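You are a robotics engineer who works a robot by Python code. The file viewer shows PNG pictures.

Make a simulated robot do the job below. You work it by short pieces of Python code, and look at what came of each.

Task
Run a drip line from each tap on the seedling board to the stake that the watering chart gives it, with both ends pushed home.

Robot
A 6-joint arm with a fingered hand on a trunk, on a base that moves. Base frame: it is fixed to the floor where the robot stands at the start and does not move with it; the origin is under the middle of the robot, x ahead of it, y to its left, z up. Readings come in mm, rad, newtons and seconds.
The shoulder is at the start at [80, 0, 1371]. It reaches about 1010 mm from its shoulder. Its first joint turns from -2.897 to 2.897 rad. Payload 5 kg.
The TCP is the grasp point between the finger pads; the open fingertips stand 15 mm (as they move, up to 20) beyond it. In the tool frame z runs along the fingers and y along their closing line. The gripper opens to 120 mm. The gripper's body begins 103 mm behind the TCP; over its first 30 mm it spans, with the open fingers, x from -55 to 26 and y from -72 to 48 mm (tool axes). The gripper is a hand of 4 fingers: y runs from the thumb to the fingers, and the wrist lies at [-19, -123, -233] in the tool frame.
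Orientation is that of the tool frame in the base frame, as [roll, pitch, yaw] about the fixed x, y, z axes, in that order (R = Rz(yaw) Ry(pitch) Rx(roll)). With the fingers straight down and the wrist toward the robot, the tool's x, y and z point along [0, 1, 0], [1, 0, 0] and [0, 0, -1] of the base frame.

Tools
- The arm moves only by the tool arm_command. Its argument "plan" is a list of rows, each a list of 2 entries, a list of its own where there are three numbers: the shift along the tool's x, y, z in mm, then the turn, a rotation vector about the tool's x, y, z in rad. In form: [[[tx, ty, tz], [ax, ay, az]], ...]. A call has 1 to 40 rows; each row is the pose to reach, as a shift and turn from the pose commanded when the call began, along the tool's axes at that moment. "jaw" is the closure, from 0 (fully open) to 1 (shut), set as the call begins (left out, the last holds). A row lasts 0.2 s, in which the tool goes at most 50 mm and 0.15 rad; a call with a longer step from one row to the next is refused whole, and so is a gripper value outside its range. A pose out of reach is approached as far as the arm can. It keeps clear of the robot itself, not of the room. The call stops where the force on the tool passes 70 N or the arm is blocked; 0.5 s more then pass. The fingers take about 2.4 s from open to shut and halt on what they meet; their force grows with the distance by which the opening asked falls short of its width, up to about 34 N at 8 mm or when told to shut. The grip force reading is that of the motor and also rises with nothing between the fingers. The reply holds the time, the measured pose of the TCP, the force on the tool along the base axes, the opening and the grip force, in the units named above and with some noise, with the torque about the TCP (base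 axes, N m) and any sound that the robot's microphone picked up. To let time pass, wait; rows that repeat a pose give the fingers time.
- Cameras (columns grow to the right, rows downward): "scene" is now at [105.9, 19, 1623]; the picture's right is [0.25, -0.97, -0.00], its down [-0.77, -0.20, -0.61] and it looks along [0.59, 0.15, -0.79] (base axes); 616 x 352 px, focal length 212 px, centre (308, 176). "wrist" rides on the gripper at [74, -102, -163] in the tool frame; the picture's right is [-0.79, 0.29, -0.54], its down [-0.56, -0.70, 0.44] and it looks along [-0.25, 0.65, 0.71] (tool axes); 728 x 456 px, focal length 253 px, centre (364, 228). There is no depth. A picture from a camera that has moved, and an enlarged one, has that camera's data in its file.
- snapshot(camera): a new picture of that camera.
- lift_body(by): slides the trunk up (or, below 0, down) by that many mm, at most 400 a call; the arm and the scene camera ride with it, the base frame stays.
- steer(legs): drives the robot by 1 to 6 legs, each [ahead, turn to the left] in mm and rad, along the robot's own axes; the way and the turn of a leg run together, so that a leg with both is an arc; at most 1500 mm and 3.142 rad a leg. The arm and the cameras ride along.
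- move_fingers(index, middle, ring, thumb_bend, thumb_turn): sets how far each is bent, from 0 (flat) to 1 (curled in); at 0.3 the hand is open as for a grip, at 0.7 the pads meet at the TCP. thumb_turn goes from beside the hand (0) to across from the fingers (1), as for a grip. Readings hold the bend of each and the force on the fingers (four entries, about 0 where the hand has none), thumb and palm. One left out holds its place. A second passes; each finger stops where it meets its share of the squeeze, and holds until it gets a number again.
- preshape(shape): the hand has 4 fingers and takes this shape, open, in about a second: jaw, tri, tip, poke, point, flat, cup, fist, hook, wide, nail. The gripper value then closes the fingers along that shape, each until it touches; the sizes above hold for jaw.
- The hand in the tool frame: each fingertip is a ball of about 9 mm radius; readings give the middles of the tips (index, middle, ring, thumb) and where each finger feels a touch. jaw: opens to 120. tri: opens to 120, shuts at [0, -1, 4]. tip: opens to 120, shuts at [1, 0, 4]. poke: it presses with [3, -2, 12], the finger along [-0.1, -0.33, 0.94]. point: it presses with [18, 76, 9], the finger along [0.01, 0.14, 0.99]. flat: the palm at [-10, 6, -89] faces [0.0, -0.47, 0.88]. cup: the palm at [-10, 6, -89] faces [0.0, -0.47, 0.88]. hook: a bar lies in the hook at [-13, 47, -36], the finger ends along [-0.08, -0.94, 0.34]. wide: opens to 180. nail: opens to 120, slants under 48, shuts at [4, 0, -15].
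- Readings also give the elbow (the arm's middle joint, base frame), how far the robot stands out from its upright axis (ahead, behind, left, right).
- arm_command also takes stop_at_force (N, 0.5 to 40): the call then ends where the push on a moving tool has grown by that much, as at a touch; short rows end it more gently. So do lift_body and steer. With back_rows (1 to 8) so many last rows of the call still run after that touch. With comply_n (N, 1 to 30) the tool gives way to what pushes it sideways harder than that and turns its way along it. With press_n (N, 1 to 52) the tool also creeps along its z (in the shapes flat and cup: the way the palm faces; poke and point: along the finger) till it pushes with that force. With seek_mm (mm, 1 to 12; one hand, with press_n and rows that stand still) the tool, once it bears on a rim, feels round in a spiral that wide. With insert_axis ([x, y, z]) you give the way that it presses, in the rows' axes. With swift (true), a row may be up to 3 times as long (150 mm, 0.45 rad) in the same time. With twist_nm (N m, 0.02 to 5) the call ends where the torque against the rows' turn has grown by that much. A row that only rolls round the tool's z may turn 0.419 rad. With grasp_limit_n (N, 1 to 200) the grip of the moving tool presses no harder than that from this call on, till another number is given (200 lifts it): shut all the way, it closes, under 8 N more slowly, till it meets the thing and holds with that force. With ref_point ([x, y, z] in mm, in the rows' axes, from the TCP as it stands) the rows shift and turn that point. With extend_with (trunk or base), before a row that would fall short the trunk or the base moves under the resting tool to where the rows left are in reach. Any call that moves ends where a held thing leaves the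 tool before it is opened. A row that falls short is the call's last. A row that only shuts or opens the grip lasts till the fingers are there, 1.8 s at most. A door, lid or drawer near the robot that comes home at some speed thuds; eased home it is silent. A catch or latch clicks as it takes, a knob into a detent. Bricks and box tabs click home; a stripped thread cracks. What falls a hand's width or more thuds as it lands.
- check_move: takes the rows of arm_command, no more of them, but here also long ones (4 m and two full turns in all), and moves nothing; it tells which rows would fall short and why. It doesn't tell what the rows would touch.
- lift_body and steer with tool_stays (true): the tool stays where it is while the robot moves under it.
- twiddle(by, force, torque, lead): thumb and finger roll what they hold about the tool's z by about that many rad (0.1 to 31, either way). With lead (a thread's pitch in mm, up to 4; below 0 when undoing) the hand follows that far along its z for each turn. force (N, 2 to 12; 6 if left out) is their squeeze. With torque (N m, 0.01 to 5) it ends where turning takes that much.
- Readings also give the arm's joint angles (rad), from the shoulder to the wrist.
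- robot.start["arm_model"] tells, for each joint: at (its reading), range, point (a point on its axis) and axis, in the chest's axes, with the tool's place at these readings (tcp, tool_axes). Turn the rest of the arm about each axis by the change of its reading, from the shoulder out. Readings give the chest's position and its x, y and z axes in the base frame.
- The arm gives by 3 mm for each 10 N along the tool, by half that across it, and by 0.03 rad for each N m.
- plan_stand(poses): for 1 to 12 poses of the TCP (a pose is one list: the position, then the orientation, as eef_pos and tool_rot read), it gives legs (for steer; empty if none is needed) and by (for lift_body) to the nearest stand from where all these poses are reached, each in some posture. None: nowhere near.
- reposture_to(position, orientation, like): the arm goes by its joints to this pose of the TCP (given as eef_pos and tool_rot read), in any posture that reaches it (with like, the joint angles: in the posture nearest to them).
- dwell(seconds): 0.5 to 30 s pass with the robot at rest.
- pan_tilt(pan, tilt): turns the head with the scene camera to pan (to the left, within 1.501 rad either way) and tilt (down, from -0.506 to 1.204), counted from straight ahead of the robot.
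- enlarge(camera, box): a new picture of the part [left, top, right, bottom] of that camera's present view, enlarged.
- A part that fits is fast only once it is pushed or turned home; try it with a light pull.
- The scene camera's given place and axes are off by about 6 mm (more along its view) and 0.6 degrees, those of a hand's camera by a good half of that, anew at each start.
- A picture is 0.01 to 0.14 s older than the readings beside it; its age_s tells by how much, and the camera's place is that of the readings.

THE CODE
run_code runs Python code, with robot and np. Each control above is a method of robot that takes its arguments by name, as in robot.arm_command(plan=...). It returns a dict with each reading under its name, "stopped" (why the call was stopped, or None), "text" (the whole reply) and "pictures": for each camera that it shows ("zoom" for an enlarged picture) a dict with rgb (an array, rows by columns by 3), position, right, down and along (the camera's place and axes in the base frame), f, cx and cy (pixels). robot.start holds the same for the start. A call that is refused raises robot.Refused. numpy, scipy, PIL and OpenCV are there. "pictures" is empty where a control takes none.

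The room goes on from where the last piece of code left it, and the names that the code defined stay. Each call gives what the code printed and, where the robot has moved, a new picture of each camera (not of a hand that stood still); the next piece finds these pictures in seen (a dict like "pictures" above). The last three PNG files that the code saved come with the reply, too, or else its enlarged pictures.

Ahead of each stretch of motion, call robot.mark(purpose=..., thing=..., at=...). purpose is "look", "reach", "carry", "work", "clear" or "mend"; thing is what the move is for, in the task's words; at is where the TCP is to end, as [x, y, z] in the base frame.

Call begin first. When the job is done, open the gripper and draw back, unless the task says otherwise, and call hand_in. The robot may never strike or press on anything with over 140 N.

Request:
begin()

```text
The code runs in /workdir/runs/start0.
time_s: 0.0
eef_pos: [539.4, -253.9, 1061.2]
tool_rot: [3.135, 0.0, 1.571]
ft_force: [0.2, 0.6, 0.8]
torque: [0.01, 0.0, -0.04]
grip_width: 119.7
gripper_force: 0.2
shape: jaw
bend: [0.3, 0.3, 0.3, 0.3, 0.97]
finger forces: [0.0, 0.0, 0.0, 0.0, 0.0, 0.0]
fingertips: [[7.7, 68.0, 4.7], [-13.9, 69.4, 4.7], [-36.0, 70.2, -0.5], [0.2, -68.8, 1.6]]
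joint angles: [0.682, 0.473, 0.0, 2.11, 0.435, -2.011, -0.379]
elbow: [251.1, -137.9, 1026.2]
trunk travel left (down, up): [-650.0, 190.0]
robot x, y, heading: [-2.6, 0.5, -0.004]
stands out: [631.0, 296.0, 338.0, 338.0]
chest position: [0.2, -0.9, 1370.4]
chest axes: [[1.0, 0.0, -0.0001], [0.0, 1.0, 0.0001], [0.0001, -0.0001, 1.0]]
head pan, tilt: [0.248, 0.916]
at 0 s; pictures: scene, wrist
```

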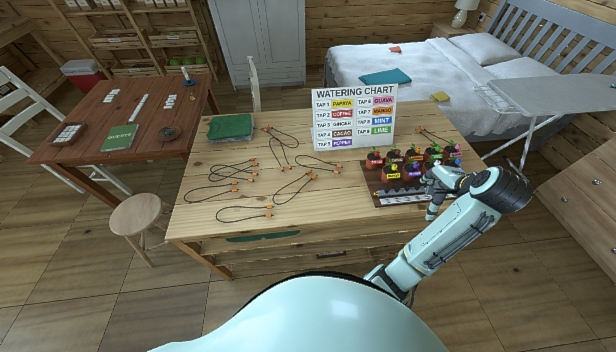

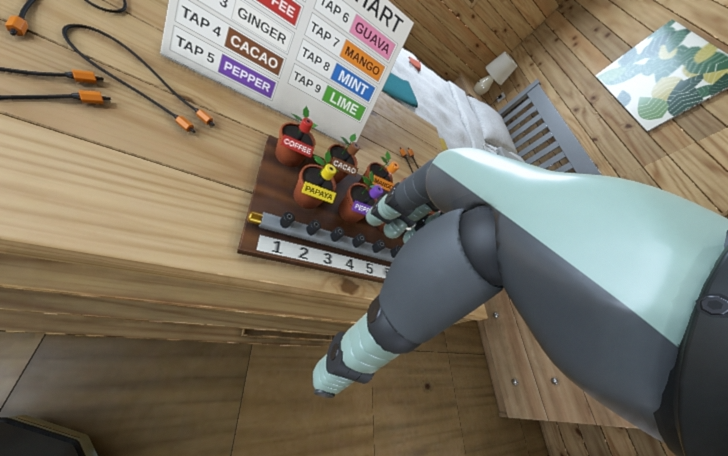

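```python
import json
print({k:v for k,v in robot.start.items() if k not in('pictures',)})
for c,p in robot.start['pictures'].items():
    print(c,{k:v for k,v in p.items() if k!='rgb'})
from PIL import Image
def save(p,name): Image.fromarray(p['rgb']).save(name)
z=robot.enlarge(camera='scene',box=[300,75,410,160]); save(z['pictures']['zoom'],'a.png')
z=robot.enlarge(camera='scene',box=[355,115,485,215]); save(z['pictures']['zoom'],'b.png')
z=robot.enlarge(camera='scene',box=[175,105,355,235]); save(z['pictures']['zoom'],'c.png')
print({k:v for k,v in z['pictures']['zoom'].items() if k!='rgb'}, z['pictures']['zoom']['rgb'].shape)
```

```text
{'stopped': None, 'text': 'time_s: 0.0\neef_pos: [539.4, -253.9, 1061.2]\ntool_rot: [3.135, 0.0, 1.571]\nft_force: [0.2, 0.6, 0.8]\ntorque: [0.01, 0.0, -0.04]\ngrip_width: 119.7\ngripper_force: 0.2\nshape: jaw\nbend: [0.3, 0.3, 0.3, 0.3, 0.97]\nfinger forces: [0.0, 0.0, 0.0, 0.0, 0.0, 0.0]\nfingertips: [[7.7, 68.0, 4.7], [-13.9, 69.4, 4.7], [-36.0, 70.2, -0.5], [0.2, -68.8, 1.6]]\njoint angles: [0.682, 0.473, 0.0, 2.11, 0.435, -2.011, -0.379]\nelbow: [251.1, -137.9, 1026.2]\ntrunk travel left (down, up): [-650.0, 190.0]\nrobot x, y, heading: [-2.6, 0.5, -0.004]\nstands out: [631.0, 296.0, 338.0, 338.0]\nchest position: [0.2, -0.9, 1370.4]\nchest axes: [[1.0, 0.0, -0.0001], [0.0, 1.0, 0.0001], [0.0001, -0.0001, 1.0]]\nhead pan, tilt: [0.248, 0.916]', 'time_s': 0.0, 'eef_pos': [539.4, -253.9, 1061.2], 'tool_rot': [3.135, 0.0, 1.571], 'ft_force': [0.2, 0.6, 0.8], 'torque': [0.01, 0.0, -0.04], 'grip_width': 119.7, 'gripper_force': 0.2, 'shape': 'jaw', 'bend': [0.3, 0.3, 0.3, 0.3, 0.97], 'finger forces': [0.0, 0.0, 0.0, 0.0, 0.0, 0.0], 'fingertips': [[7.7, 68.0, 4.7], [-13.9, 69.4, 4.7], [-36.0, 70.2, -0.5], [0.2, -68.8, 1.6]], 'joint angles':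 [0.682, 0.473, 0.0, 2.11, 0.435, -2.011, -0.379], 'elbow': [251.1, -137.9, 1026.2], 'trunk travel left (down, up)': [-650.0, 190.0], 'robot x, y, heading': [-2.6, 0.5, -0.004], 'stands out': [631.0, 296.0, 338.0, 338.0], 'chest position': [0.2, -0.9, 1370.4], 'chest axes': [[1.0, 0.0, -0.0001], [0.0, 1.0, 0.0001], [0.0001, -0.0001, 1.0]], 'head pan, tilt': [0.248, 0.916], 'arm_model': {'at': [0.68295, 0.47211, 0.0, 2.11063, 0.43476, -2.0101, -0.37926], 'range': [[-2.86234, 2.86234], [-1.15192, 2.16421], [0.0, 0.0], [0.03491, 2.56563], [-2.86234, 2.86234], [-2.00713, 2.00713], [-3.00197, 3.00197]], 'point': [[79.9, 0.1, 105.1], [79.9, 0.1, 0.1], [123.0, -34.9, -108.7], [250.3, -138.5, -344.9], [320.5, -195.6, -273.2], [415.5, -272.9, -77.2], [457.9, -273.0, -132.9]], 'axis': [[0.0001, -0.0001, -1.0], [-0.6311, -0.7757, 0.0], [0.0, 0.0, 0.0], [-0.6311, -0.7757, 0.0], [0.4111, -0.3345, 0.848], [-0.2954, -0.9289, -0.2232], [0.6057, -0.0013, -0.7957]], 'slides': [False, False, False, False, False, False, False], 'tcp': [539.6, -253.8, -309.6], 'tool_axes': [[0.0009, 1.0, -0.001], [1.0, -0.0009, 0.0048], [0.0048, -0.001, -1.0]]}}
scene {'position': array([ 105.9,   19. , 1623. ]), 'right': array([ 2.459e-01, -9.693e-01, -1.000e-04]), 'down': array([-0.7687, -0.195 , -0.6091]), 'along': array([ 0.5904,  0.1499, -0.7931]), 'f': 211.7, 'cx': 308.0, 'cy': 176.0, 'age_s': 0.014}
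wrist {'position': array([ 437.9, -180.9, 1224.6]), 'right': array([ 0.2856, -0.7884,  0.5447]), 'down': array([-0.6992, -0.5602, -0.4441]), 'along': array([ 0.6554, -0.2541, -0.7114]), 'f': 253.0, 'cx': 364.0, 'cy': 228.0, 'age_s': 0.017}
{'position': array([ 105.9,   19. , 1623. ]), 'right': array([ 2.459e-01, -9.693e-01, -1.000e-04]), 'down': array([-0.7687, -0.195 , -0.6091]), 'along': array([ 0.5904,  0.1499, -0.7931]), 'f': 573.3, 'cx': 424.4, 'cy': 192.2, 'age_s': 0.014} (352, 616, 3)
at 0 s; pictures: a.png, b.png, c.png
```

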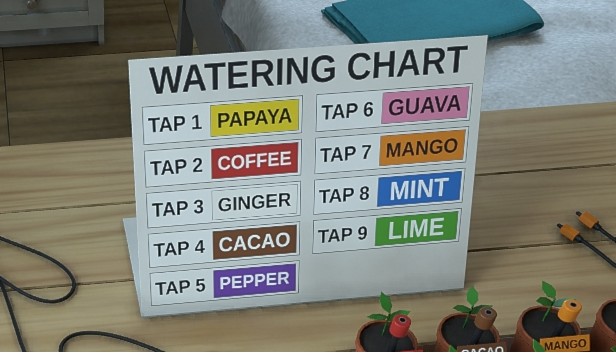

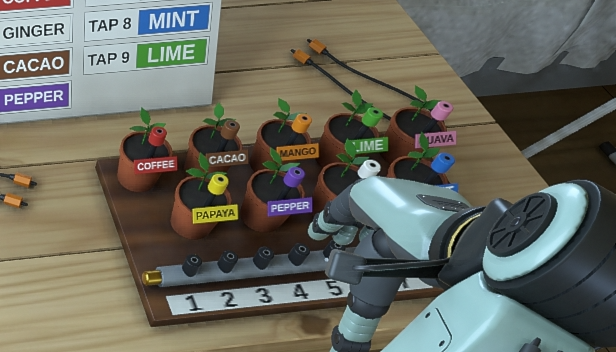

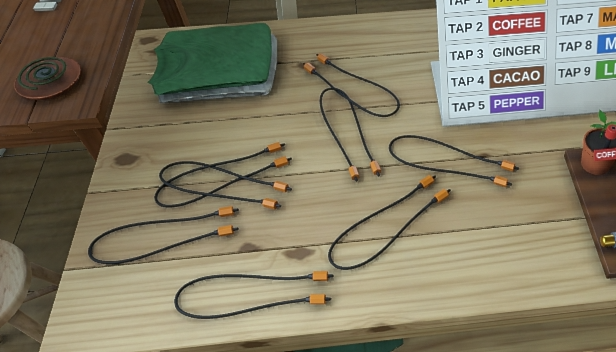

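```python
z=robot.enlarge(camera='wrist',box=[240,185,400,285]); save(z['pictures']['zoom'],'a.png')
z=robot.enlarge(camera='wrist',box=[265,105,415,215]); save(z['pictures']['zoom'],'b.png')
z=robot.enlarge(camera='wrist',box=[50,40,220,145]); save(z['pictures']['zoom'],'c.png')
print({k:v for k,v in z['pictures']['zoom'].items() if k!='rgb'}, z['pictures']['zoom']['rgb'].shape)
```

```text
{'position': array([ 437.9, -180.9, 1224.6]), 'right': array([ 0.2856, -0.7884,  0.5447]), 'down': array([-0.6992, -0.5602, -0.4441]), 'along': array([ 0.6554, -0.2541, -0.7114]), 'f': 1083.6, 'cx': 1344.7, 'cy': 808.3, 'age_s': 0.017} (456, 728, 3)
at 0 s; pictures: a.png, b.png, c.png
```

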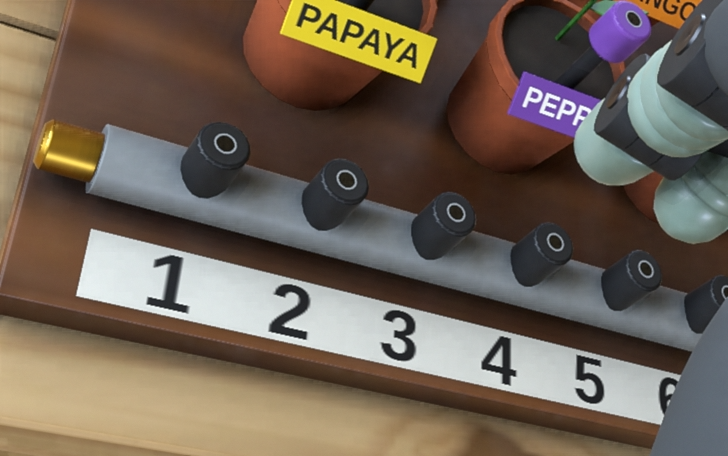

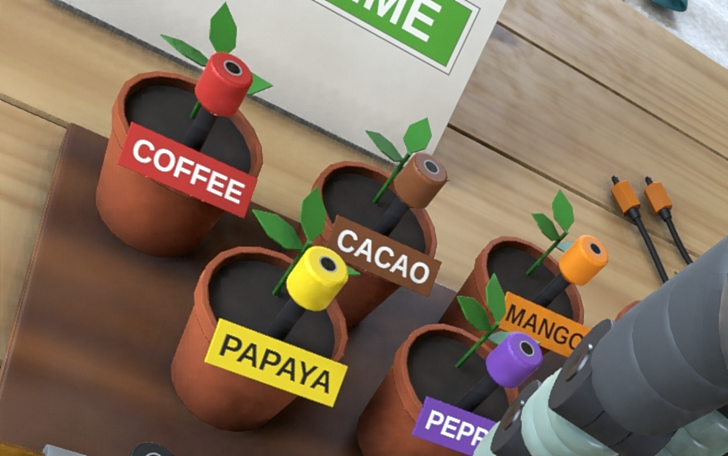

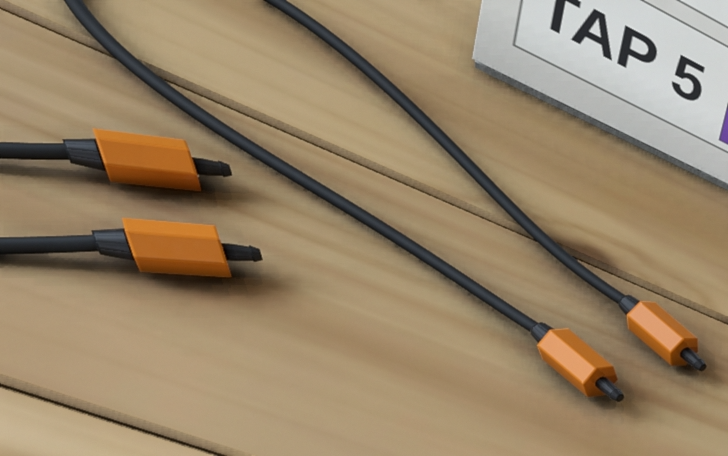

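```python
import cv2, pickle
from scipy.spatial.transform import Rotation as Rot
from scipy.optimize import least_squares
np.set_printoptions(precision=2,suppress=True,linewidth=160)
def ray(p,u,v):
    d=p['along']+p['right']*(u-p['cx'])/p['f']+p['down']*(v-p['cy'])/p['f']
    return np.array(p['position'],float), d/np.linalg.norm(d)
def proj(p,X):
    q=np.asarray(X,float)-p['position']
    w=q@p['along']
    return np.stack([p['cx']+p['f']*(q@p['right'])/w, p['cy']+p['f']*(q@p['down'])/w],-1)
def onz(p,u,v,z):
    o,d=ray(p,u,v); return o+d*(z-o[2])/d[2]
def tri(rays):
    A=np.zeros((3,3));b=np.zeros(3)
    for o,d in rays:
        M=np.eye(3)-np.outer(d,d);A+=M;b+=M@o
    X=np.linalg.solve(A,b)
    return X,[float(np.linalg.norm(np.cross(X-o,d))) for o,d in rays]
def zoom(cam,box):
    return robot.enlarge(camera=cam,box=[int(round(b)) for b in box])['pictures']['zoom']
def mosaic(cam,box=None,scale=6):
    # stitched sharp picture of a part of the view
    W,H=(616,352) if cam=='scene' else (728,456)
    base=robot.snapshot(camera=cam)['pictures'][cam]
    if box is None: box=[0,0,W,H]
    box=[max(0,int(box[0])),max(0,int(box[1])),min(W,int(box[2])),min(H,int(box[3]))]
    out=np.zeros(((box[3]-box[1])*scale,(box[2]-box[0])*scale,3),np.uint8)
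    P=dict(base); P['f']=base['f']*scale; P['cx']=(base['cx']-box[0])*scale; P['cy']=(base['cy']-box[1])*scale
    tw,th=int(W/scale),int(H/scale)
    for y in range(box[1],box[3],th-2):
        for x in range(box[0],box[2],tw-2):
            x0=min(x,W-tw);y0=min(y,H-th)
            z=zoom(cam,[x0,y0,x0+tw,y0+th])
            s=P['f']/z['f']
            M=np.array([[s,0,P['cx']-s*z['cx']+0.5*(s-1)],[0,s,P['cy']-s*z['cy']+0.5*(s-1)]])
            im=cv2.warpAffine(z['rgb'],M,(out.shape[1],out.shape[0]),flags=cv2.INTER_LINEAR,borderMode=cv2.BORDER_REPLICATE)
            m=cv2.warpAffine(np.ones(z['rgb'].shape[:2],np.uint8),M,(out.shape[1],out.shape[0]),flags=cv2.INTER_NEAREST)
            out[m>0]=im[m>0]
    P['rgb']=out
    return P
import time
t=time.time()
S0=mosaic('scene',[160,80,500,250]); print(time.time()-t)
W0=mosaic('wrist',[0,0,480,340],4); print(time.time()-t)
save(S0,'a.png'); save(W0,'b.png')
print(robot.snapshot(camera='scene')['text'])
```

```text
6.713600397109985
13.666944980621338
taken
at 0 s; pictures: b.png
```

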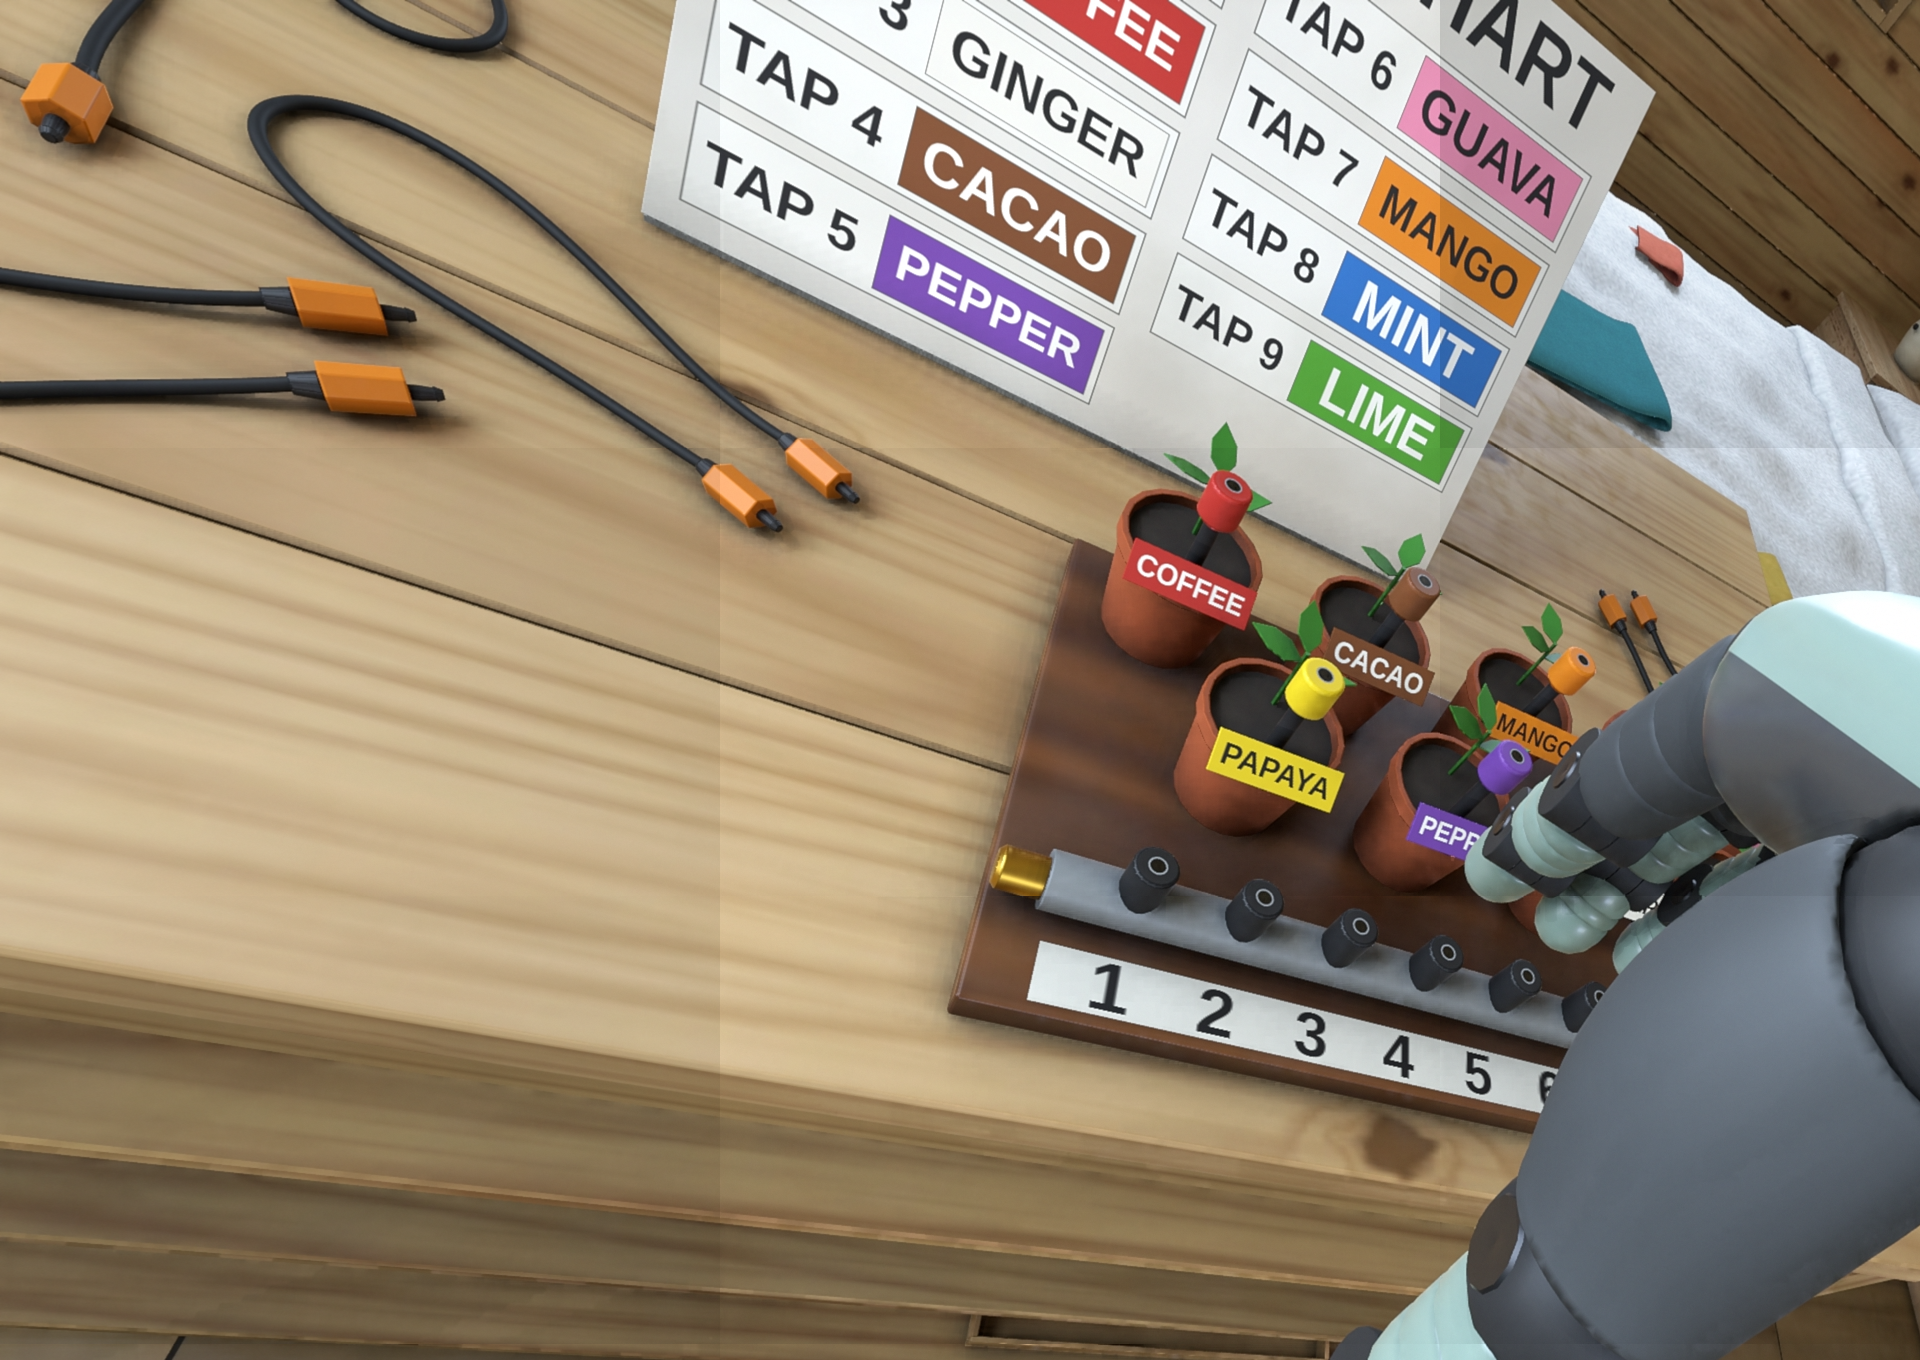

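View /workdir/runs/start0/a.png

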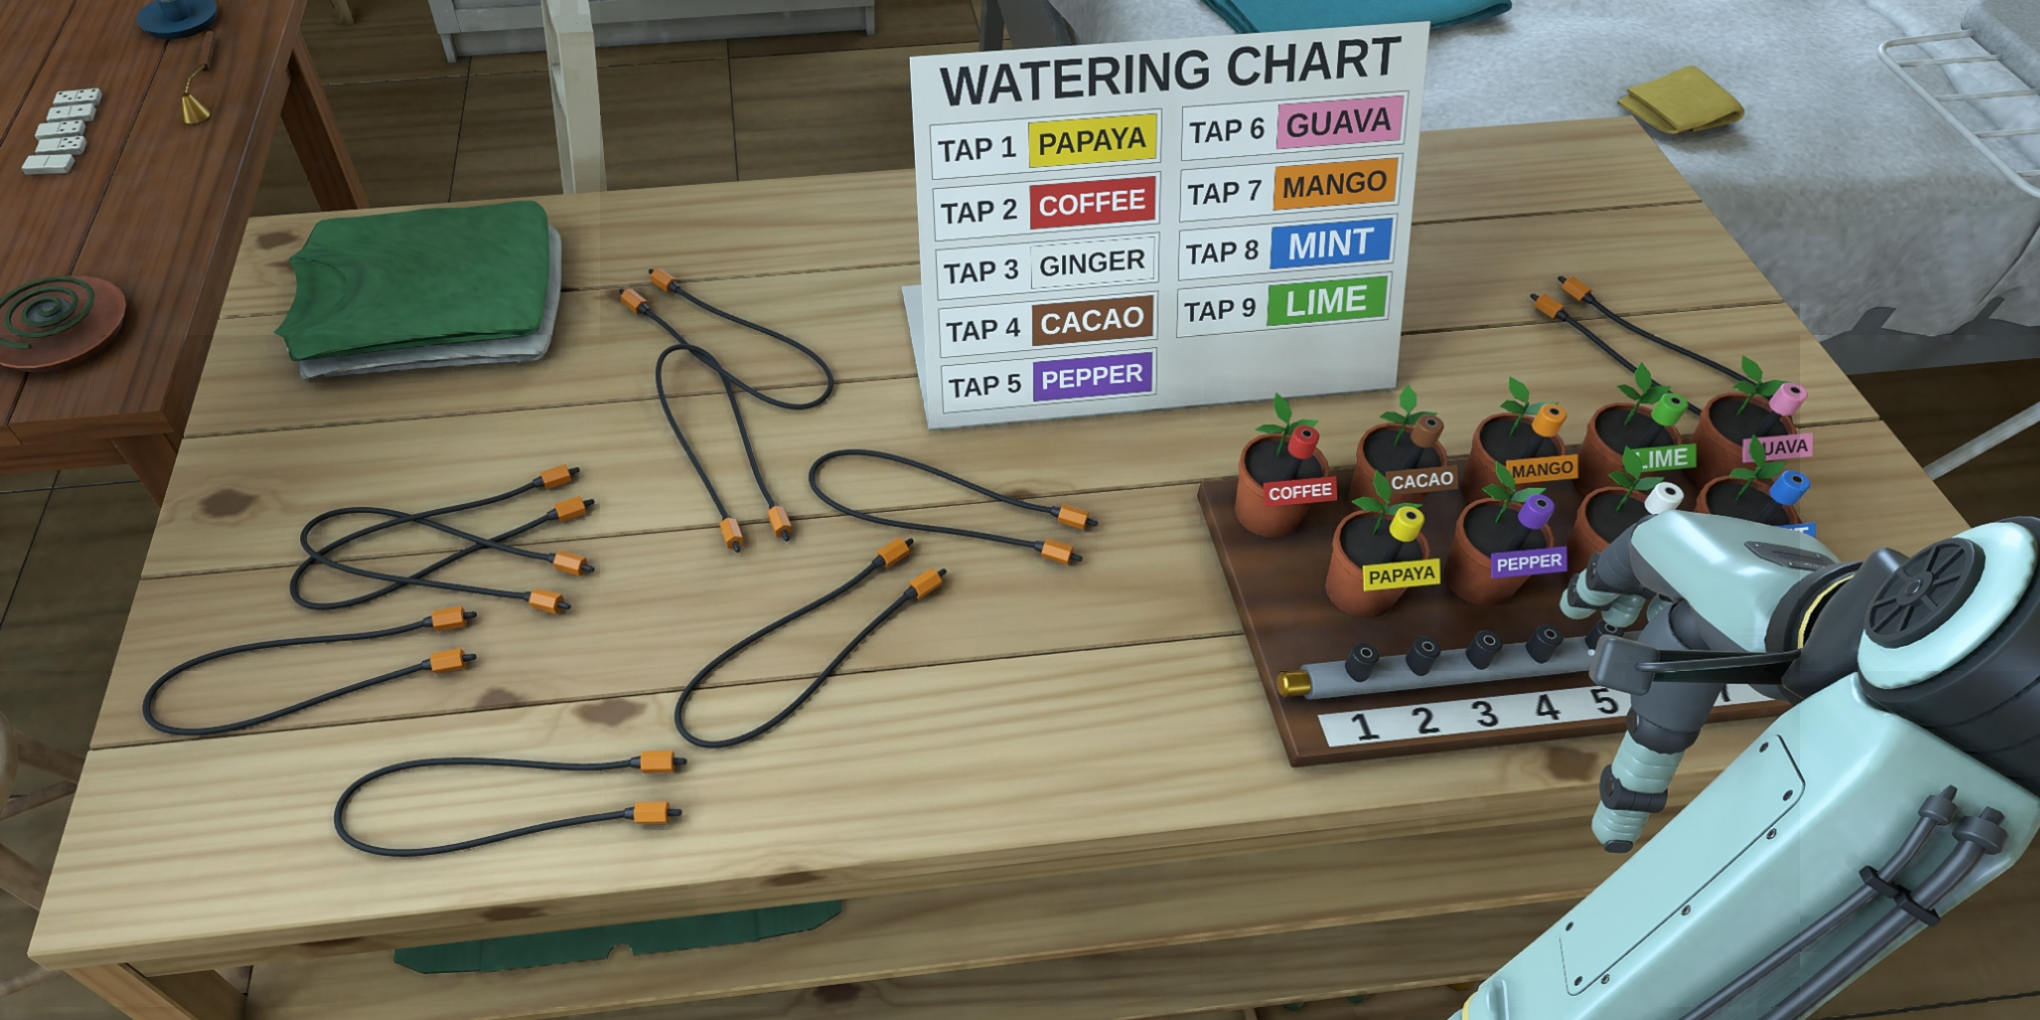

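```python
pts={'t1':((1366,653),(1158,865)),'t2':((1429,647),(1265,898)),'t3':((1490,641),(1360,926)),'t4':((1551,635),(1447,952)),
'coffee':((1307,434),(1234,486)),'cacao':((1432,423),(1425,581)),'mango':((1554,412),(1582,660)),'papaya':((1411,516),(1325,676)),'pepper':((1541,503),(1517,756)),
'bBL':((1202,481),(1077,541)),'bFLbot':((1291,767),(948,1012)),'tipA':((1096,523),(857,499)),'tipB':((1081,560),(779,528)),'tipC':((913,541),(414,316)),'tipD':((946,572),(443,395)),
'chartBL':((928,428),(642,213)),'chartTR':((1430,22),(1655,93)),'tipE':((1561,278),(1634,591)),'tipF':((1533,296),(1602,591))}
G={}
for k,(a,b) in pts.items():
    X,e=tri([ray(S0,*a),ray(W0,*b)]);G[k]=X;print(k,X,np.round(e,1))
```

```text
t1 [ 668.08 -179.85  894.76] [3.1 3.1]
t2 [ 678.48 -220.05  901.57] [3. 3.]
t3 [ 682.1  -255.53  916.25] [3. 3.]
t4 [ 661.08 -277.29  959.02] [2.4 2.4]
coffee [ 799.93 -117.07  960.32] [1.3 1.3]
cacao [ 824.46 -201.44  967.07] [0.2 0.2]
mango [ 854.2  -284.43  968.95] [1.4 1.4]
papaya [ 733.78 -188.36  965.83] [1.6 1.6]
pepper [ 753.4  -267.92  977.94] [0. 0.]
bBL [837.48 -58.54 851.09] [0.1 0.1]
bFLbot [ 607.96 -148.72  823.84] [2.7 2.7]
tipA [784.8  18.2 839. ] [1.6 1.6]
tipB [744.01  24.09 840.35] [2.3 2.3]
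tipC [730.74 156.81 838.89] [1.7 1.7]
tipD [706.47 124.48 840.11] [2.3 2.3]
chartBL [858.1  174.25 834.03] [0.6 0.6]
chartTR [1142.34 -158.62 1090.99] [2.5 2.5]
tipE [1175.57 -355.21  849.  ] [3.8 3.8]
tipF [1143.2  -329.46  848.6 ] [3.1 3.1]
at 0 s; pictures: none, as the robot has not moved
```

```python
def ortho(P,z,xr=(400,1350),yr=(-700,950),s=1.1,grid=100):
    xs=np.arange(xr[1],xr[0],-1/s);ys=np.arange(yr[1],yr[0],-1/s)
    X,Y=np.meshgrid(xs,ys,indexing='ij')
    uv=proj(P,np.stack([X,Y,np.full_like(X,z)],-1)).astype(np.float32)-0.5
    im=cv2.remap(P['rgb'],uv[...,0],uv[...,1],cv2.INTER_LINEAR)
    if grid:
        for x in range(int(np.ceil(xr[0]/grid)*grid),xr[1],grid):
            r=int((xr[1]-x)*s); im[r:r+1,::3]=(0,255,255); cv2.putText(im,str(x),(2,r-2),0,0.45,(255,255,255),1)
        for y in range(int(np.ceil(yr[0]/grid)*grid),yr[1],grid):
            c=int((yr[1]-y)*s); im[::3,c:c+1]=(0,255,255); cv2.putText(im,str(y),(c+2,12),0,0.45,(255,255,255),1)
    return im
Image.fromarray(ortho(S0,836)).save('a.png')
for k,uv in dict(t1=(1366,653),t2=(1429,647),t3=(1490,641),t4=(1551,635)).items(): print(k,onz(S0,*uv,885), onz(W0,*pts[k][1],885))
print(onz(W0,1528,977,885))
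for k,uv in dict(coffee=(1307,434),cacao=(1432,423),mango=(1554,412),lime=(1674,401),guava=(1794,390),papaya=(1411,516),pepper=(1541,503),ginger=(1670,491),mint=(1797,479)).items(): print(k,onz(S0,*uv,958))
for uv in [(30,955),(250,217),(1635,118),(1590,783),(1970,525)]: print(onz(S0,*uv,831))
```

```text
t1 [ 671.66 -182.55  885.  ] [ 678.79 -179.27  885.  ]
t2 [ 687.75 -225.32  885.  ] [ 694.75 -221.9   885.  ]
t3 [ 703.6  -267.02  885.  ] [ 711.02 -263.49  885.  ]
t4 [ 719.56 -309.01  885.  ] [ 727.25 -305.5   885.  ]
[ 743.42 -348.56  885.  ]
coffee [ 800.63 -116.78  958.  ]
cacao [ 834.22 -204.35  958.  ]
mango [ 867.76 -291.07  958.  ]
lime [ 901.44 -377.65  958.  ]
guava [ 935.62 -465.52  958.  ]
papaya [ 739.22 -189.79  958.  ]
pepper [ 773.4  -276.77  958.  ]
ginger [ 806.98 -364.41  958.  ]
mint [ 840.74 -452.03  958.  ]
[264.28 625.5  831.  ]
[978.58 901.54 831.  ]
[1503.64 -464.08  831.  ]
[ 639.3  -351.59  831.  ]
[ 961.78 -669.17  831.  ]
at 0 s; pictures: a.png
```

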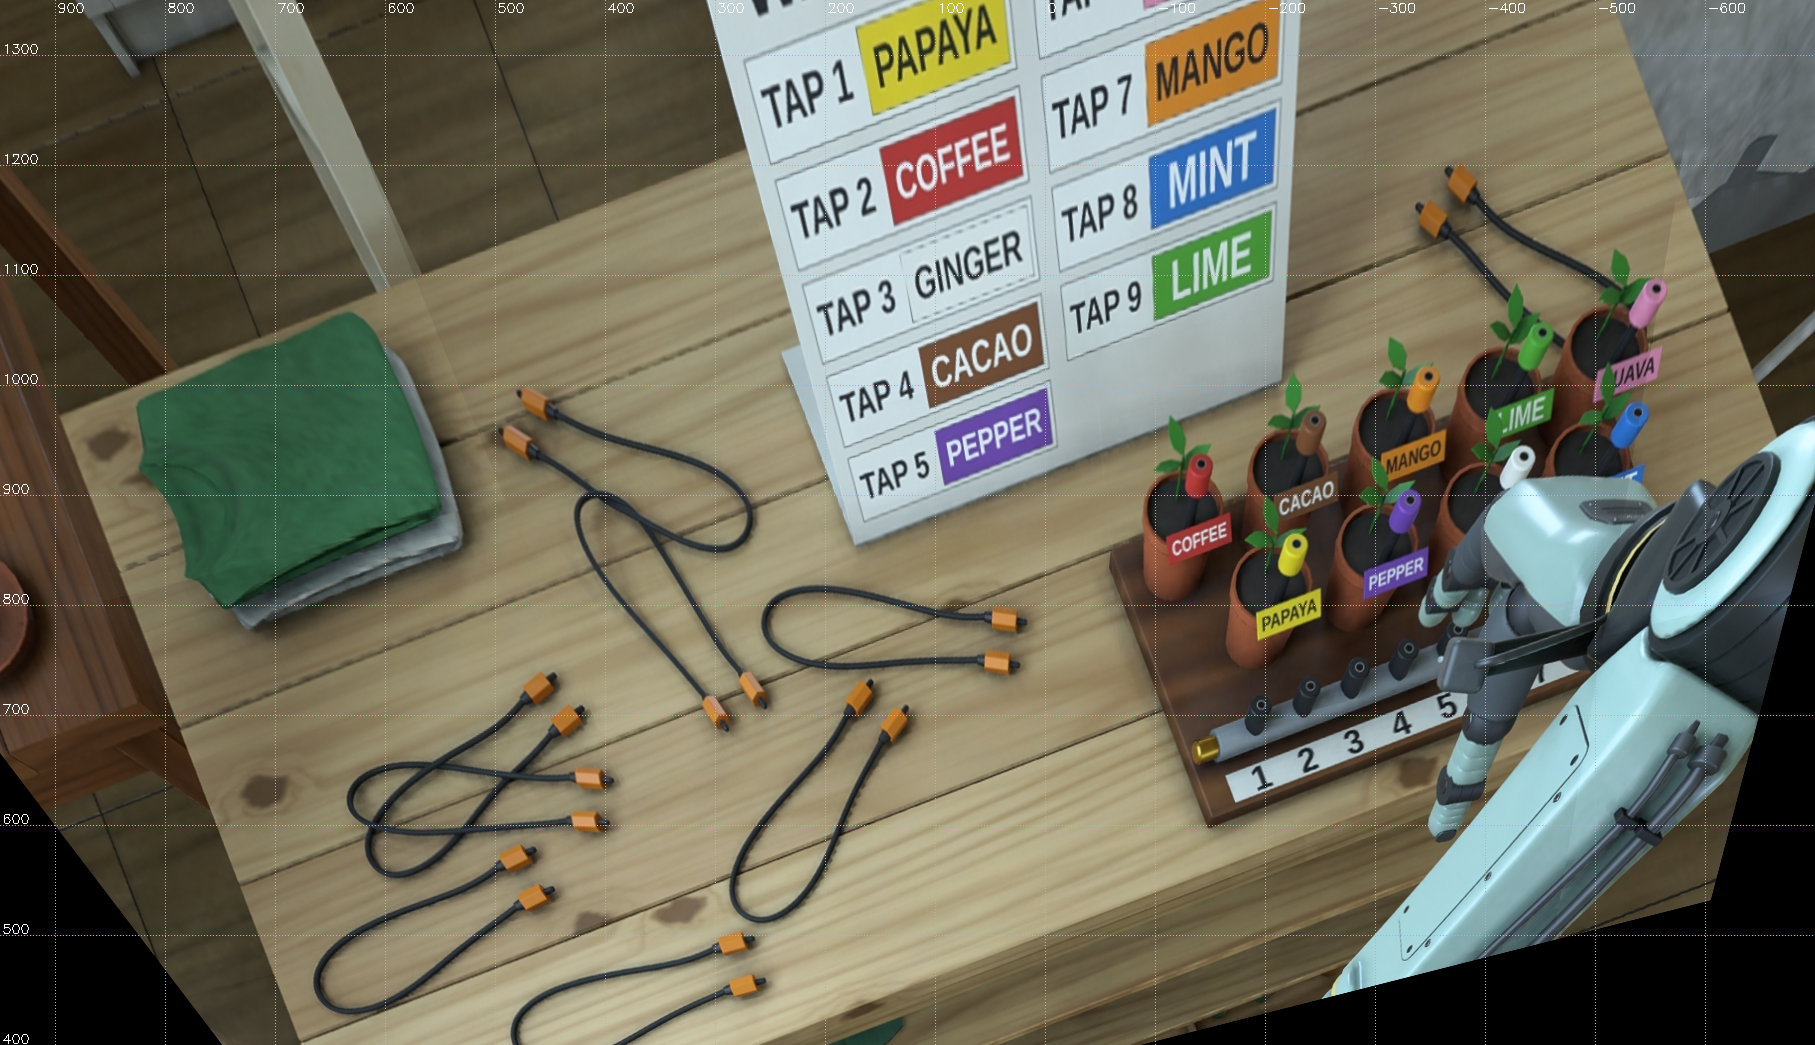

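```python
AM=robot.start['arm_model']
Q0=np.array(AM['at']);PT=np.array(AM['point']);AX=np.array(AM['axis']);RG=np.array(AM['range'])
JI=[0,1,3,4,5,6]
for i in JI: AX[i]/=np.linalg.norm(AX[i])
TCP0=np.array(AM['tcp']);R0=Rot.from_matrix(np.array(AM['tool_axes']).T).as_matrix()
def rv(v): return cv2.Rodrigues(np.asarray(v,float))[0]
def lg(R): return Rot.from_matrix(R).as_rotvec()
def fk(q,full=False):
    R=np.eye(3);t=np.zeros(3);P=[];A=[]
    for i in JI:
        P.append(R@PT[i]+t);A.append(R@AX[i])
        Ri=rv(AX[i]*(q[i]-Q0[i]));t=R@(PT[i]-Ri@PT[i])+t;R=R@Ri
    p=R@TCP0+t;Rt=R@R0
    return (p,Rt,np.array(P),np.array(A)) if full else (p,Rt)
def ik(p,R,q,it=40,lim=True):
    q=np.array(q,float)
    for k in range(it):
        pc,Rc,P,A=fk(q,True)
        e=np.r_[p-pc,300*lg(R@Rc.T)]
        if np.linalg.norm(e)<0.05: break
        J=np.vstack([np.cross(A,pc-P).T,300*A.T])
        dq=J.T@np.linalg.solve(J@J.T+25*np.eye(6),e)
        m=np.abs(dq).max()
        if m>0.4: dq*=0.4/m
        q[JI]+=dq
        if lim: q=np.clip(q,RG[:,0],RG[:,1])
    return q,np.linalg.norm(e)
def Rz(a): return rv([0,0,a])
def tochest(p,R,st):
    # st: x,y,heading,chest z
    Rc=Rz(st[2]); return Rc.T@(np.asarray(p,float)-np.array([st[0],st[1],st[3]])),Rc.T@R
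def margin(q): return min(np.min(q[JI]-RG[JI,0]),np.min(RG[JI,1]-q[JI]))
def rpy(r): return Rot.from_euler('xyz',r).as_matrix()
wr=R0.T@(PT[5]-TCP0);print('wrist in tool',wr,'flange axis',R0.T@AX[6],np.linalg.norm(PT[3]-PT[1]),np.linalg.norm(PT[5]-PT[3]))
for i in (4,6): print(np.linalg.norm(np.cross(PT[5]-PT[i],AX[i])))
Wf=mosaic('wrist',None,2);save(Wf,'a.png')
Sf=mosaic('scene',None,3);save(Sf,'b.png')
print(robot.plan_stand(poses=[[1150,-352,850,3.14,0,1.94]]))
```

```text
wrist in tool [ -19.44 -122.97 -232.97] flange axis [0.  0.6 0.8] 408.9879215820438 342.0784851463184
0.019447412697667713
0.009000176314394608
{'stopped': None, 'text': 'legs: [[0.0, -0.951], [645.2, 0.0], [0.0, 0.951]]\nby: -200.0', 'legs': [[0.0, -0.951], [645.2, 0.0], [0.0, 0.951]], 'by': -200.0, 'pictures': {}}
at 0 s; pictures: scene, wrist, a.png, b.png
```

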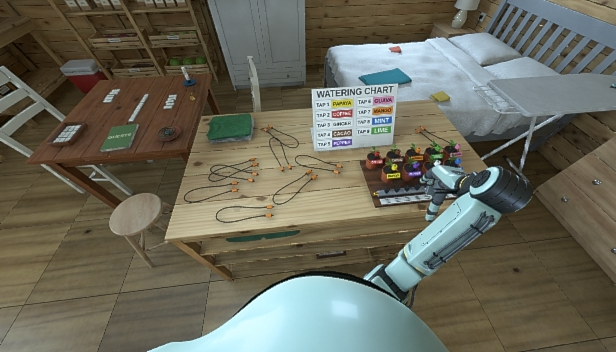

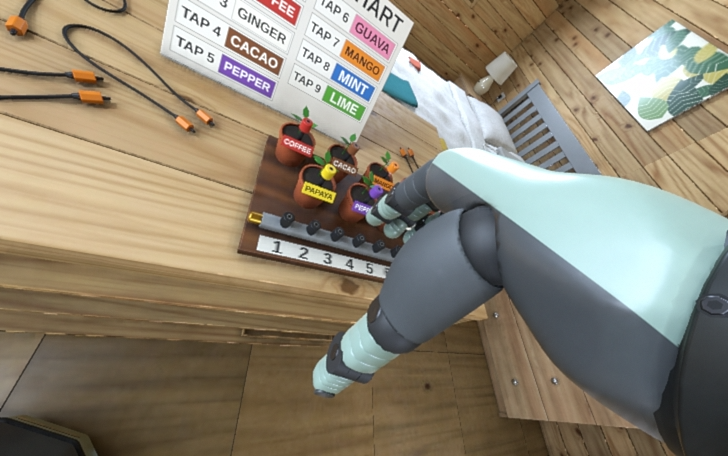

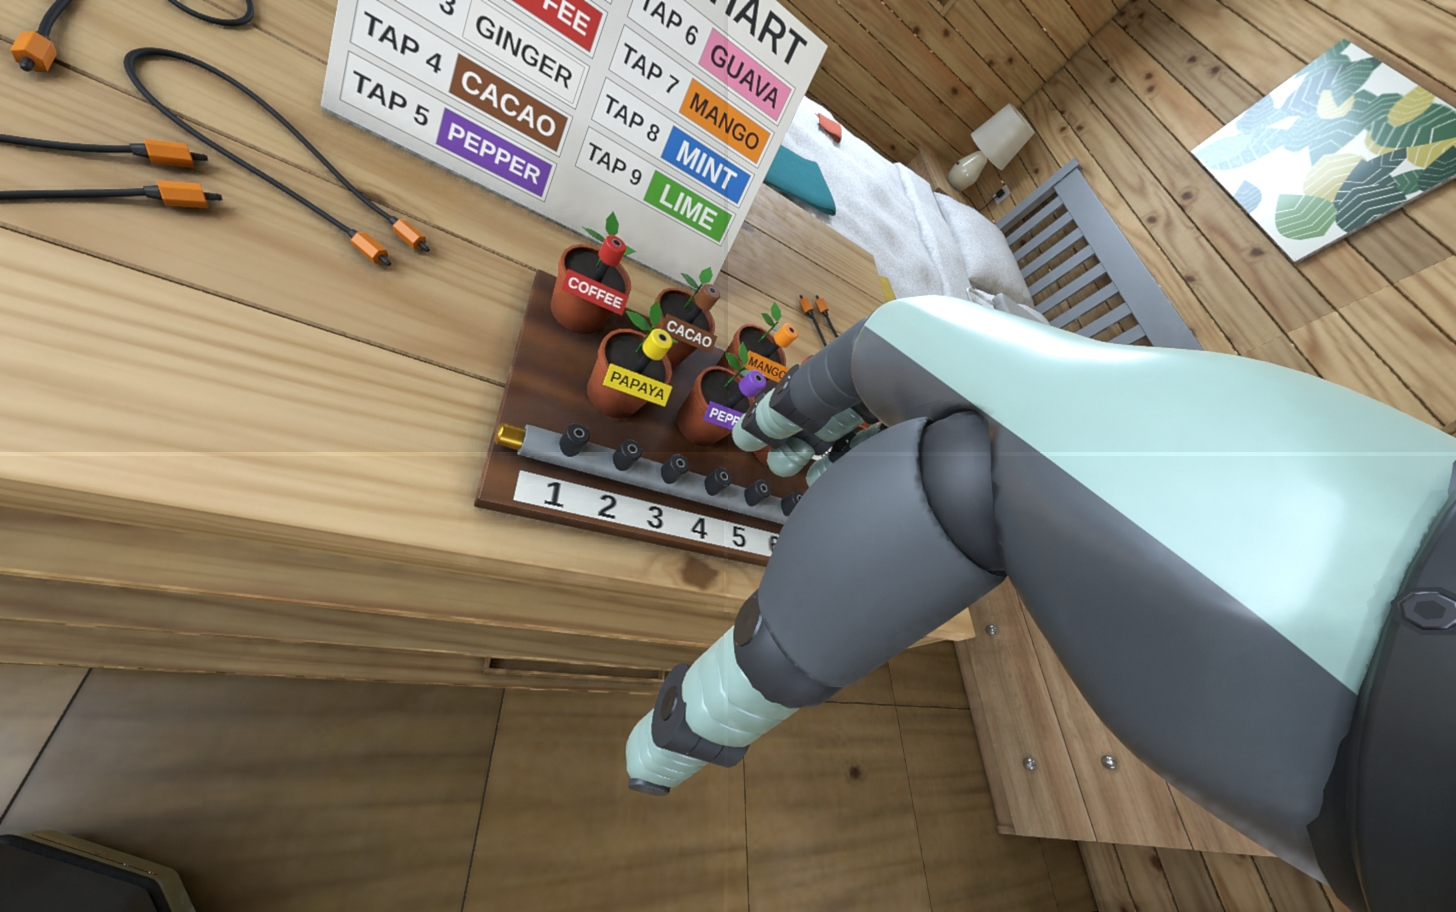

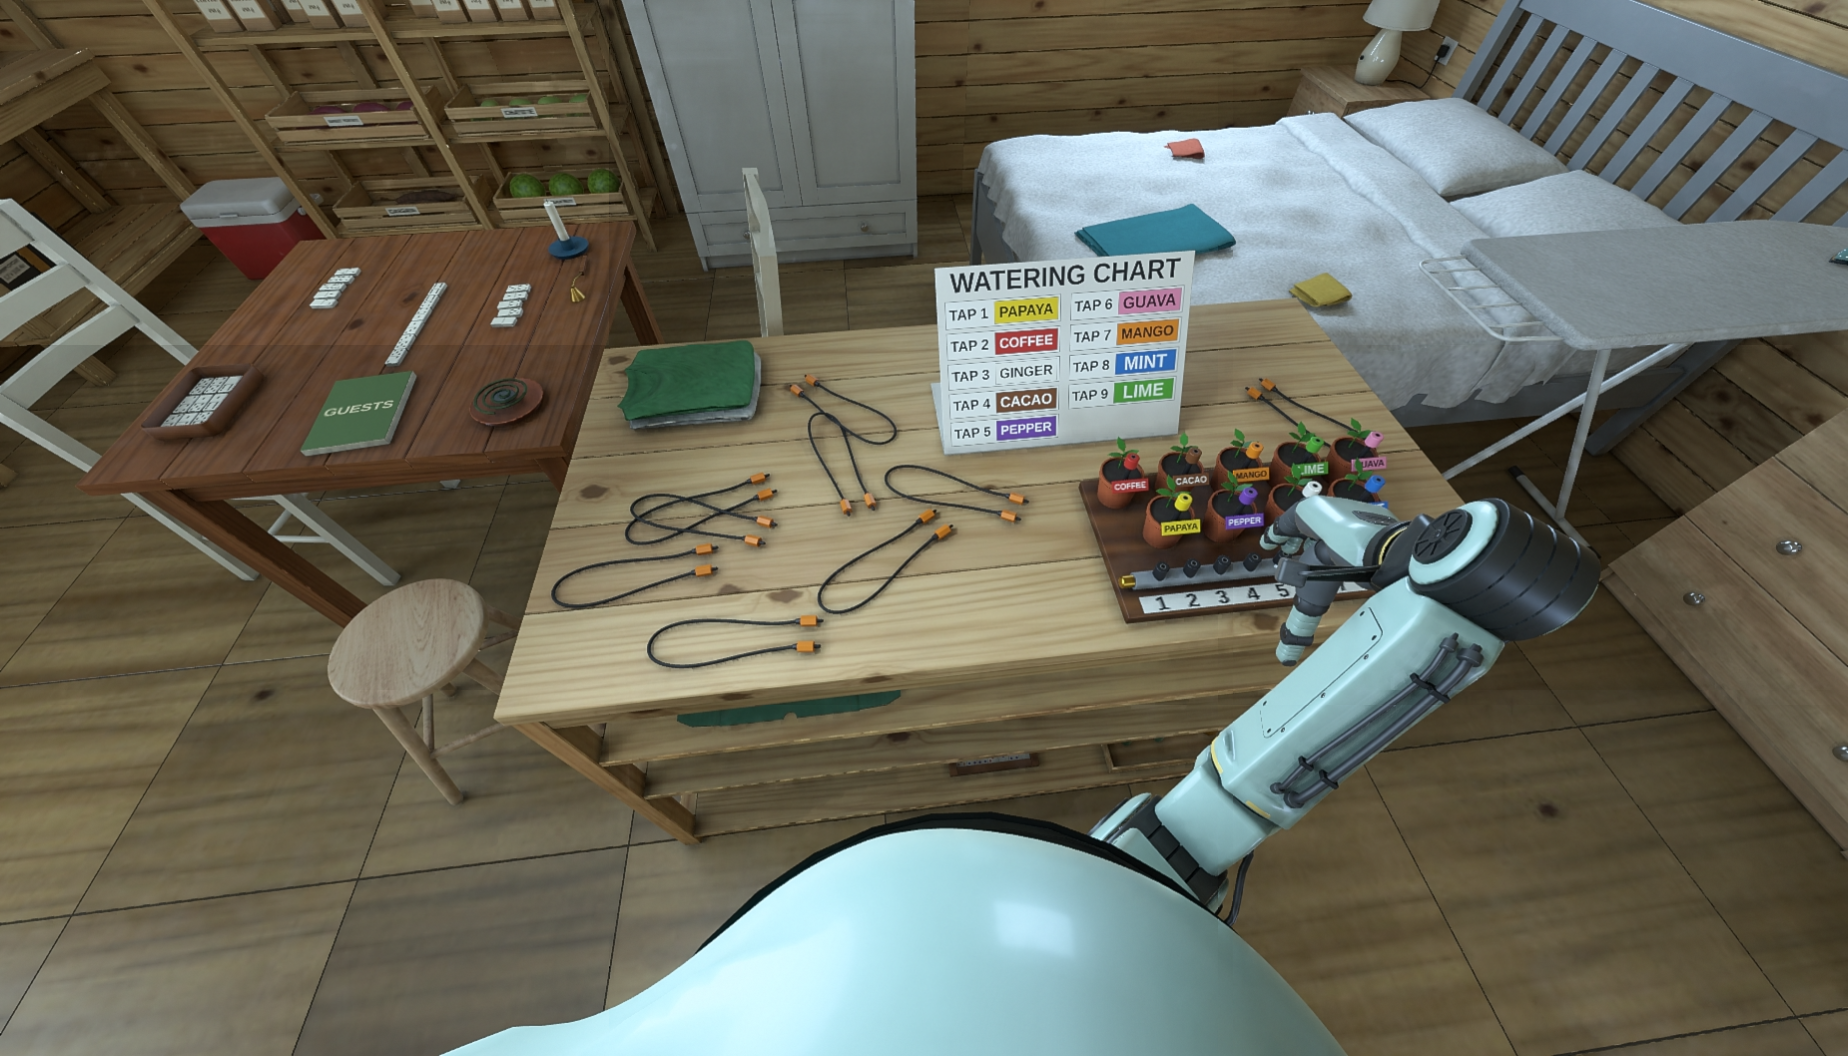

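```python
TH=np.radians(21.0); RT=Rz(TH)
def T2B(a,b,z): return RT@np.array([a,b,z],float)
def B2T(p): return RT.T@np.asarray(p,float)
for z in (150,250,350):
    print(z,[onz(Wf,*uv,z) for uv in [(30,833),(165,873),(192,905)]])
print('dresser',B2T(onz(Sf,1597,575,0)),B2T(onz(Sf,1848,855,0)),B2T(onz(Wf,1000,830,0)),B2T(onz(Wf,955,645,0)))
print('stool',B2T(onz(Sf,457,800,0)),B2T(onz(Sf,400,705,460)),B2T(onz(Sf,480,620,460)),'leg',B2T(onz(Sf,690,842,0)),B2T(onz(Sf,1080,785,60)))
def toolR(d,h,alpha,s):
    """d: plug direction (barb), h: unit vector across d toward which the fingers lean (tool z = cos a d + sin a h)"""
    d=np.asarray(d,float);d=d/np.linalg.norm(d);h=np.asarray(h,float);h=h-d*(h@d);h/=np.linalg.norm(h)
    z=np.cos(alpha)*d+np.sin(alpha)*h
    x=s*(np.sin(alpha)*d-np.cos(alpha)*h)
    return np.stack([x,np.cross(z,x),z],1)
def hd(deg): return np.array([np.cos(np.radians(deg)+TH),np.sin(np.radians(deg)+TH),0])  # heading in table frame
DN=np.array([0,0,-1.])
def ikall(p,R):
    # analytic-ish seeds; returns the solutions
    w=p+R@wr; out=[]
    for j5 in (-2,-0.7,0.7,2):
      for j6 in (-1,1):
        q=Q0.copy();q[0]=-np.arctan2(w[1],w[0]-80);q[1]=0.8;q[3]=1.3;q[4]=j5;q[5]=j6;q[6]=0
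        q,e=ik(p,R,q,60,lim=False)
        q=(q+np.pi)%(2*np.pi)-np.pi
        if e<0.5 and margin(q)>0 and not any(np.abs(q-o).max()<0.05 for o in out): out.append(q)
    return out
def ST(a,b,hdeg,z): 
    p=T2B(a,b,0);return (p[0],p[1],TH+np.radians(hdeg),z)
def test(name,pT,R,st):
    p,Rc=tochest(T2B(*pT),R,st); s=ikall(p,Rc)
    w=p+Rc@wr
    print(name,'wd %.0f'%np.linalg.norm(w-[80,0,0]),[ (np.round(q[JI],2).tolist(),'elb',np.round(fk(q,True)[2][2][2]+st[3])) for q in s])
a55=np.radians(55);a60=np.radians(60)
for st in (ST(110,-480,0,1370),ST(110,-480,-30,1300)):
  print(st)
  test('R pick',(947,-741,842),toolR(hd(19),DN,a55,-1),st)
  test('guava front s-',(707,-770,972),toolR(DN,hd(-20),a55,-1),st)
  test('guava left s+',(707,-770,972),toolR(DN,hd(-90),a60,1),st)
  test('tap9 s-',(562,-771,900),toolR(DN,hd(-20),a55,-1),st)
  test('tap1 s-',(562,-411,900),toolR(DN,hd(-20),a55,-1),st)
  test('coffee s+',(706,-396,972),toolR(DN,hd(-90),a60,1),st)
  test('P pick',(714,-228,842),toolR(hd(-111),DN,a55,-1),st)
  test('B pick s+',(560,-200,842),toolR(hd(90),DN,a60,1),st)
  test('B pick s-',(560,-200,842),toolR(hd(90),DN,a55,-1),st)
  test('U pick',(665,242,842),toolR(hd(-85),DN,a55,-1),st)
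```

```text
150 [array([282.42,  68.37, 150.  ]), array([285.6 , -77.84, 150.  ]), array([ 267.  , -127.28,  150.  ])]
250 [array([296.89,  45.18, 250.  ]), array([299.77, -87.43, 250.  ]), array([ 282.91, -132.27,  250.  ])]
350 [array([311.36,  21.98, 350.  ]), array([313.95, -97.02, 350.  ]), array([ 298.81, -137.26,  350.  ])]
dresser [  922.32 -2182.89     0.  ] [  146.79 -2173.2      0.  ] [  149.51 -2169.04     0.  ] [  721.03 -2163.85     0.  ]
stool [ 651.21 1055.6     0.  ] [688.66 914.43 460.  ] [862.1  819.29 460.  ] leg [489.76 484.75   0.  ] [ 492.5 -437.8   60. ]
(np.float64(274.7104626964363), np.float64(-408.6981302686738), np.float64(0.3665191429188092), 1370)
R pick wd 866 []
guava front s- wd 475 [([0.28, 0.06, 1.99, -0.75, -1.24, 1.92], 'elb', np.float64(966.0)), ([0.28, 0.06, 1.99, 2.39, 1.24, -1.22], 'elb', np.float64(966.0))]
guava left s+ wd 485 [([0.24, 0.13, 1.96, -0.63, -1.1, -0.64], 'elb', np.float64(971.0)), ([0.24, 0.13, 1.96, 2.51, 1.1, 2.5], 'elb', np.float64(971.0))]
tap9 s- wd 431 [([0.44, -0.32, 2.14, -0.72, -0.96, 1.97], 'elb', np.float64(971.0)), ([0.44, -0.32, 2.14, 2.43, 0.96, -1.17], 'elb', np.float64(971.0))]
tap1 s- wd 489 []
coffee s+ wd 548 [([-0.61, 0.3, 1.72, -1.16, -1.66, -0.12], 'elb', np.float64(993.0))]
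P pick wd 689 [([-0.73, 0.61, 1.03, -0.86, -1.75, 0.77], 'elb', np.float64(1059.0)), ([-0.73, 0.61, 1.03, 2.28, 1.75, -2.37], 'elb', np.float64(1059.0))]
B pick s+ wd 442 [([-0.54, -0.21, 2.1, 0.04, -1.08, 0.71], 'elb', np.float64(964.0))]
B pick s- wd 613 []
U pick wd 954 []
(np.float64(274.7104626964363), np.float64(-408.6981302686738), np.float64(-0.1570796326794896), 1300)
R pick wd 832 []
guava front s- wd 439 [([-0.35, 0.15, 2.11, -0.79, -1.45, 1.84], 'elb', np.float64(903.0)), ([-0.35, 0.15, 2.11, 2.35, 1.45, -1.3], 'elb', np.float64(903.0))]
guava left s+ wd 453 [([-0.38, 0.22, 2.07, -0.67, -1.31, -0.7], 'elb', np.float64(911.0)), ([-0.38, 0.22, 2.07, 2.47, 1.31, 2.44], 'elb', np.float64(911.0))]
tap9 s- wd 373 [([-0.25, -0.28, 2.32, -0.76, -1.23, 1.93], 'elb', np.float64(898.0)), ([-0.25, -0.28, 2.32, 2.38, 1.23, -1.21], 'elb', np.float64(898.0))]
tap1 s- wd 470 []
coffee s+ wd 548 [([-1.19, 0.44, 1.72, -1.2, -1.75, -0.23], 'elb', np.float64(948.0)), ([-1.19, 0.44, 1.72, 1.94, 1.75, 2.91], 'elb', np.float64(948.0))]
P pick wd 691 [([-1.29, 0.73, 1.01, -0.88, -1.85, 0.71], 'elb', np.float64(1023.0)), ([-1.29, 0.73, 1.01, 2.27, 1.85, -2.43], 'elb', np.float64(1023.0))]
B pick s+ wd 415 [([-1.15, -0.08, 2.19, -0.03, -1.31, 0.8], 'elb', np.float64(891.0))]
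B pick s- wd 600 []
U pick wd 972 []
at 0 s; pictures: none, as the robot has not moved
```

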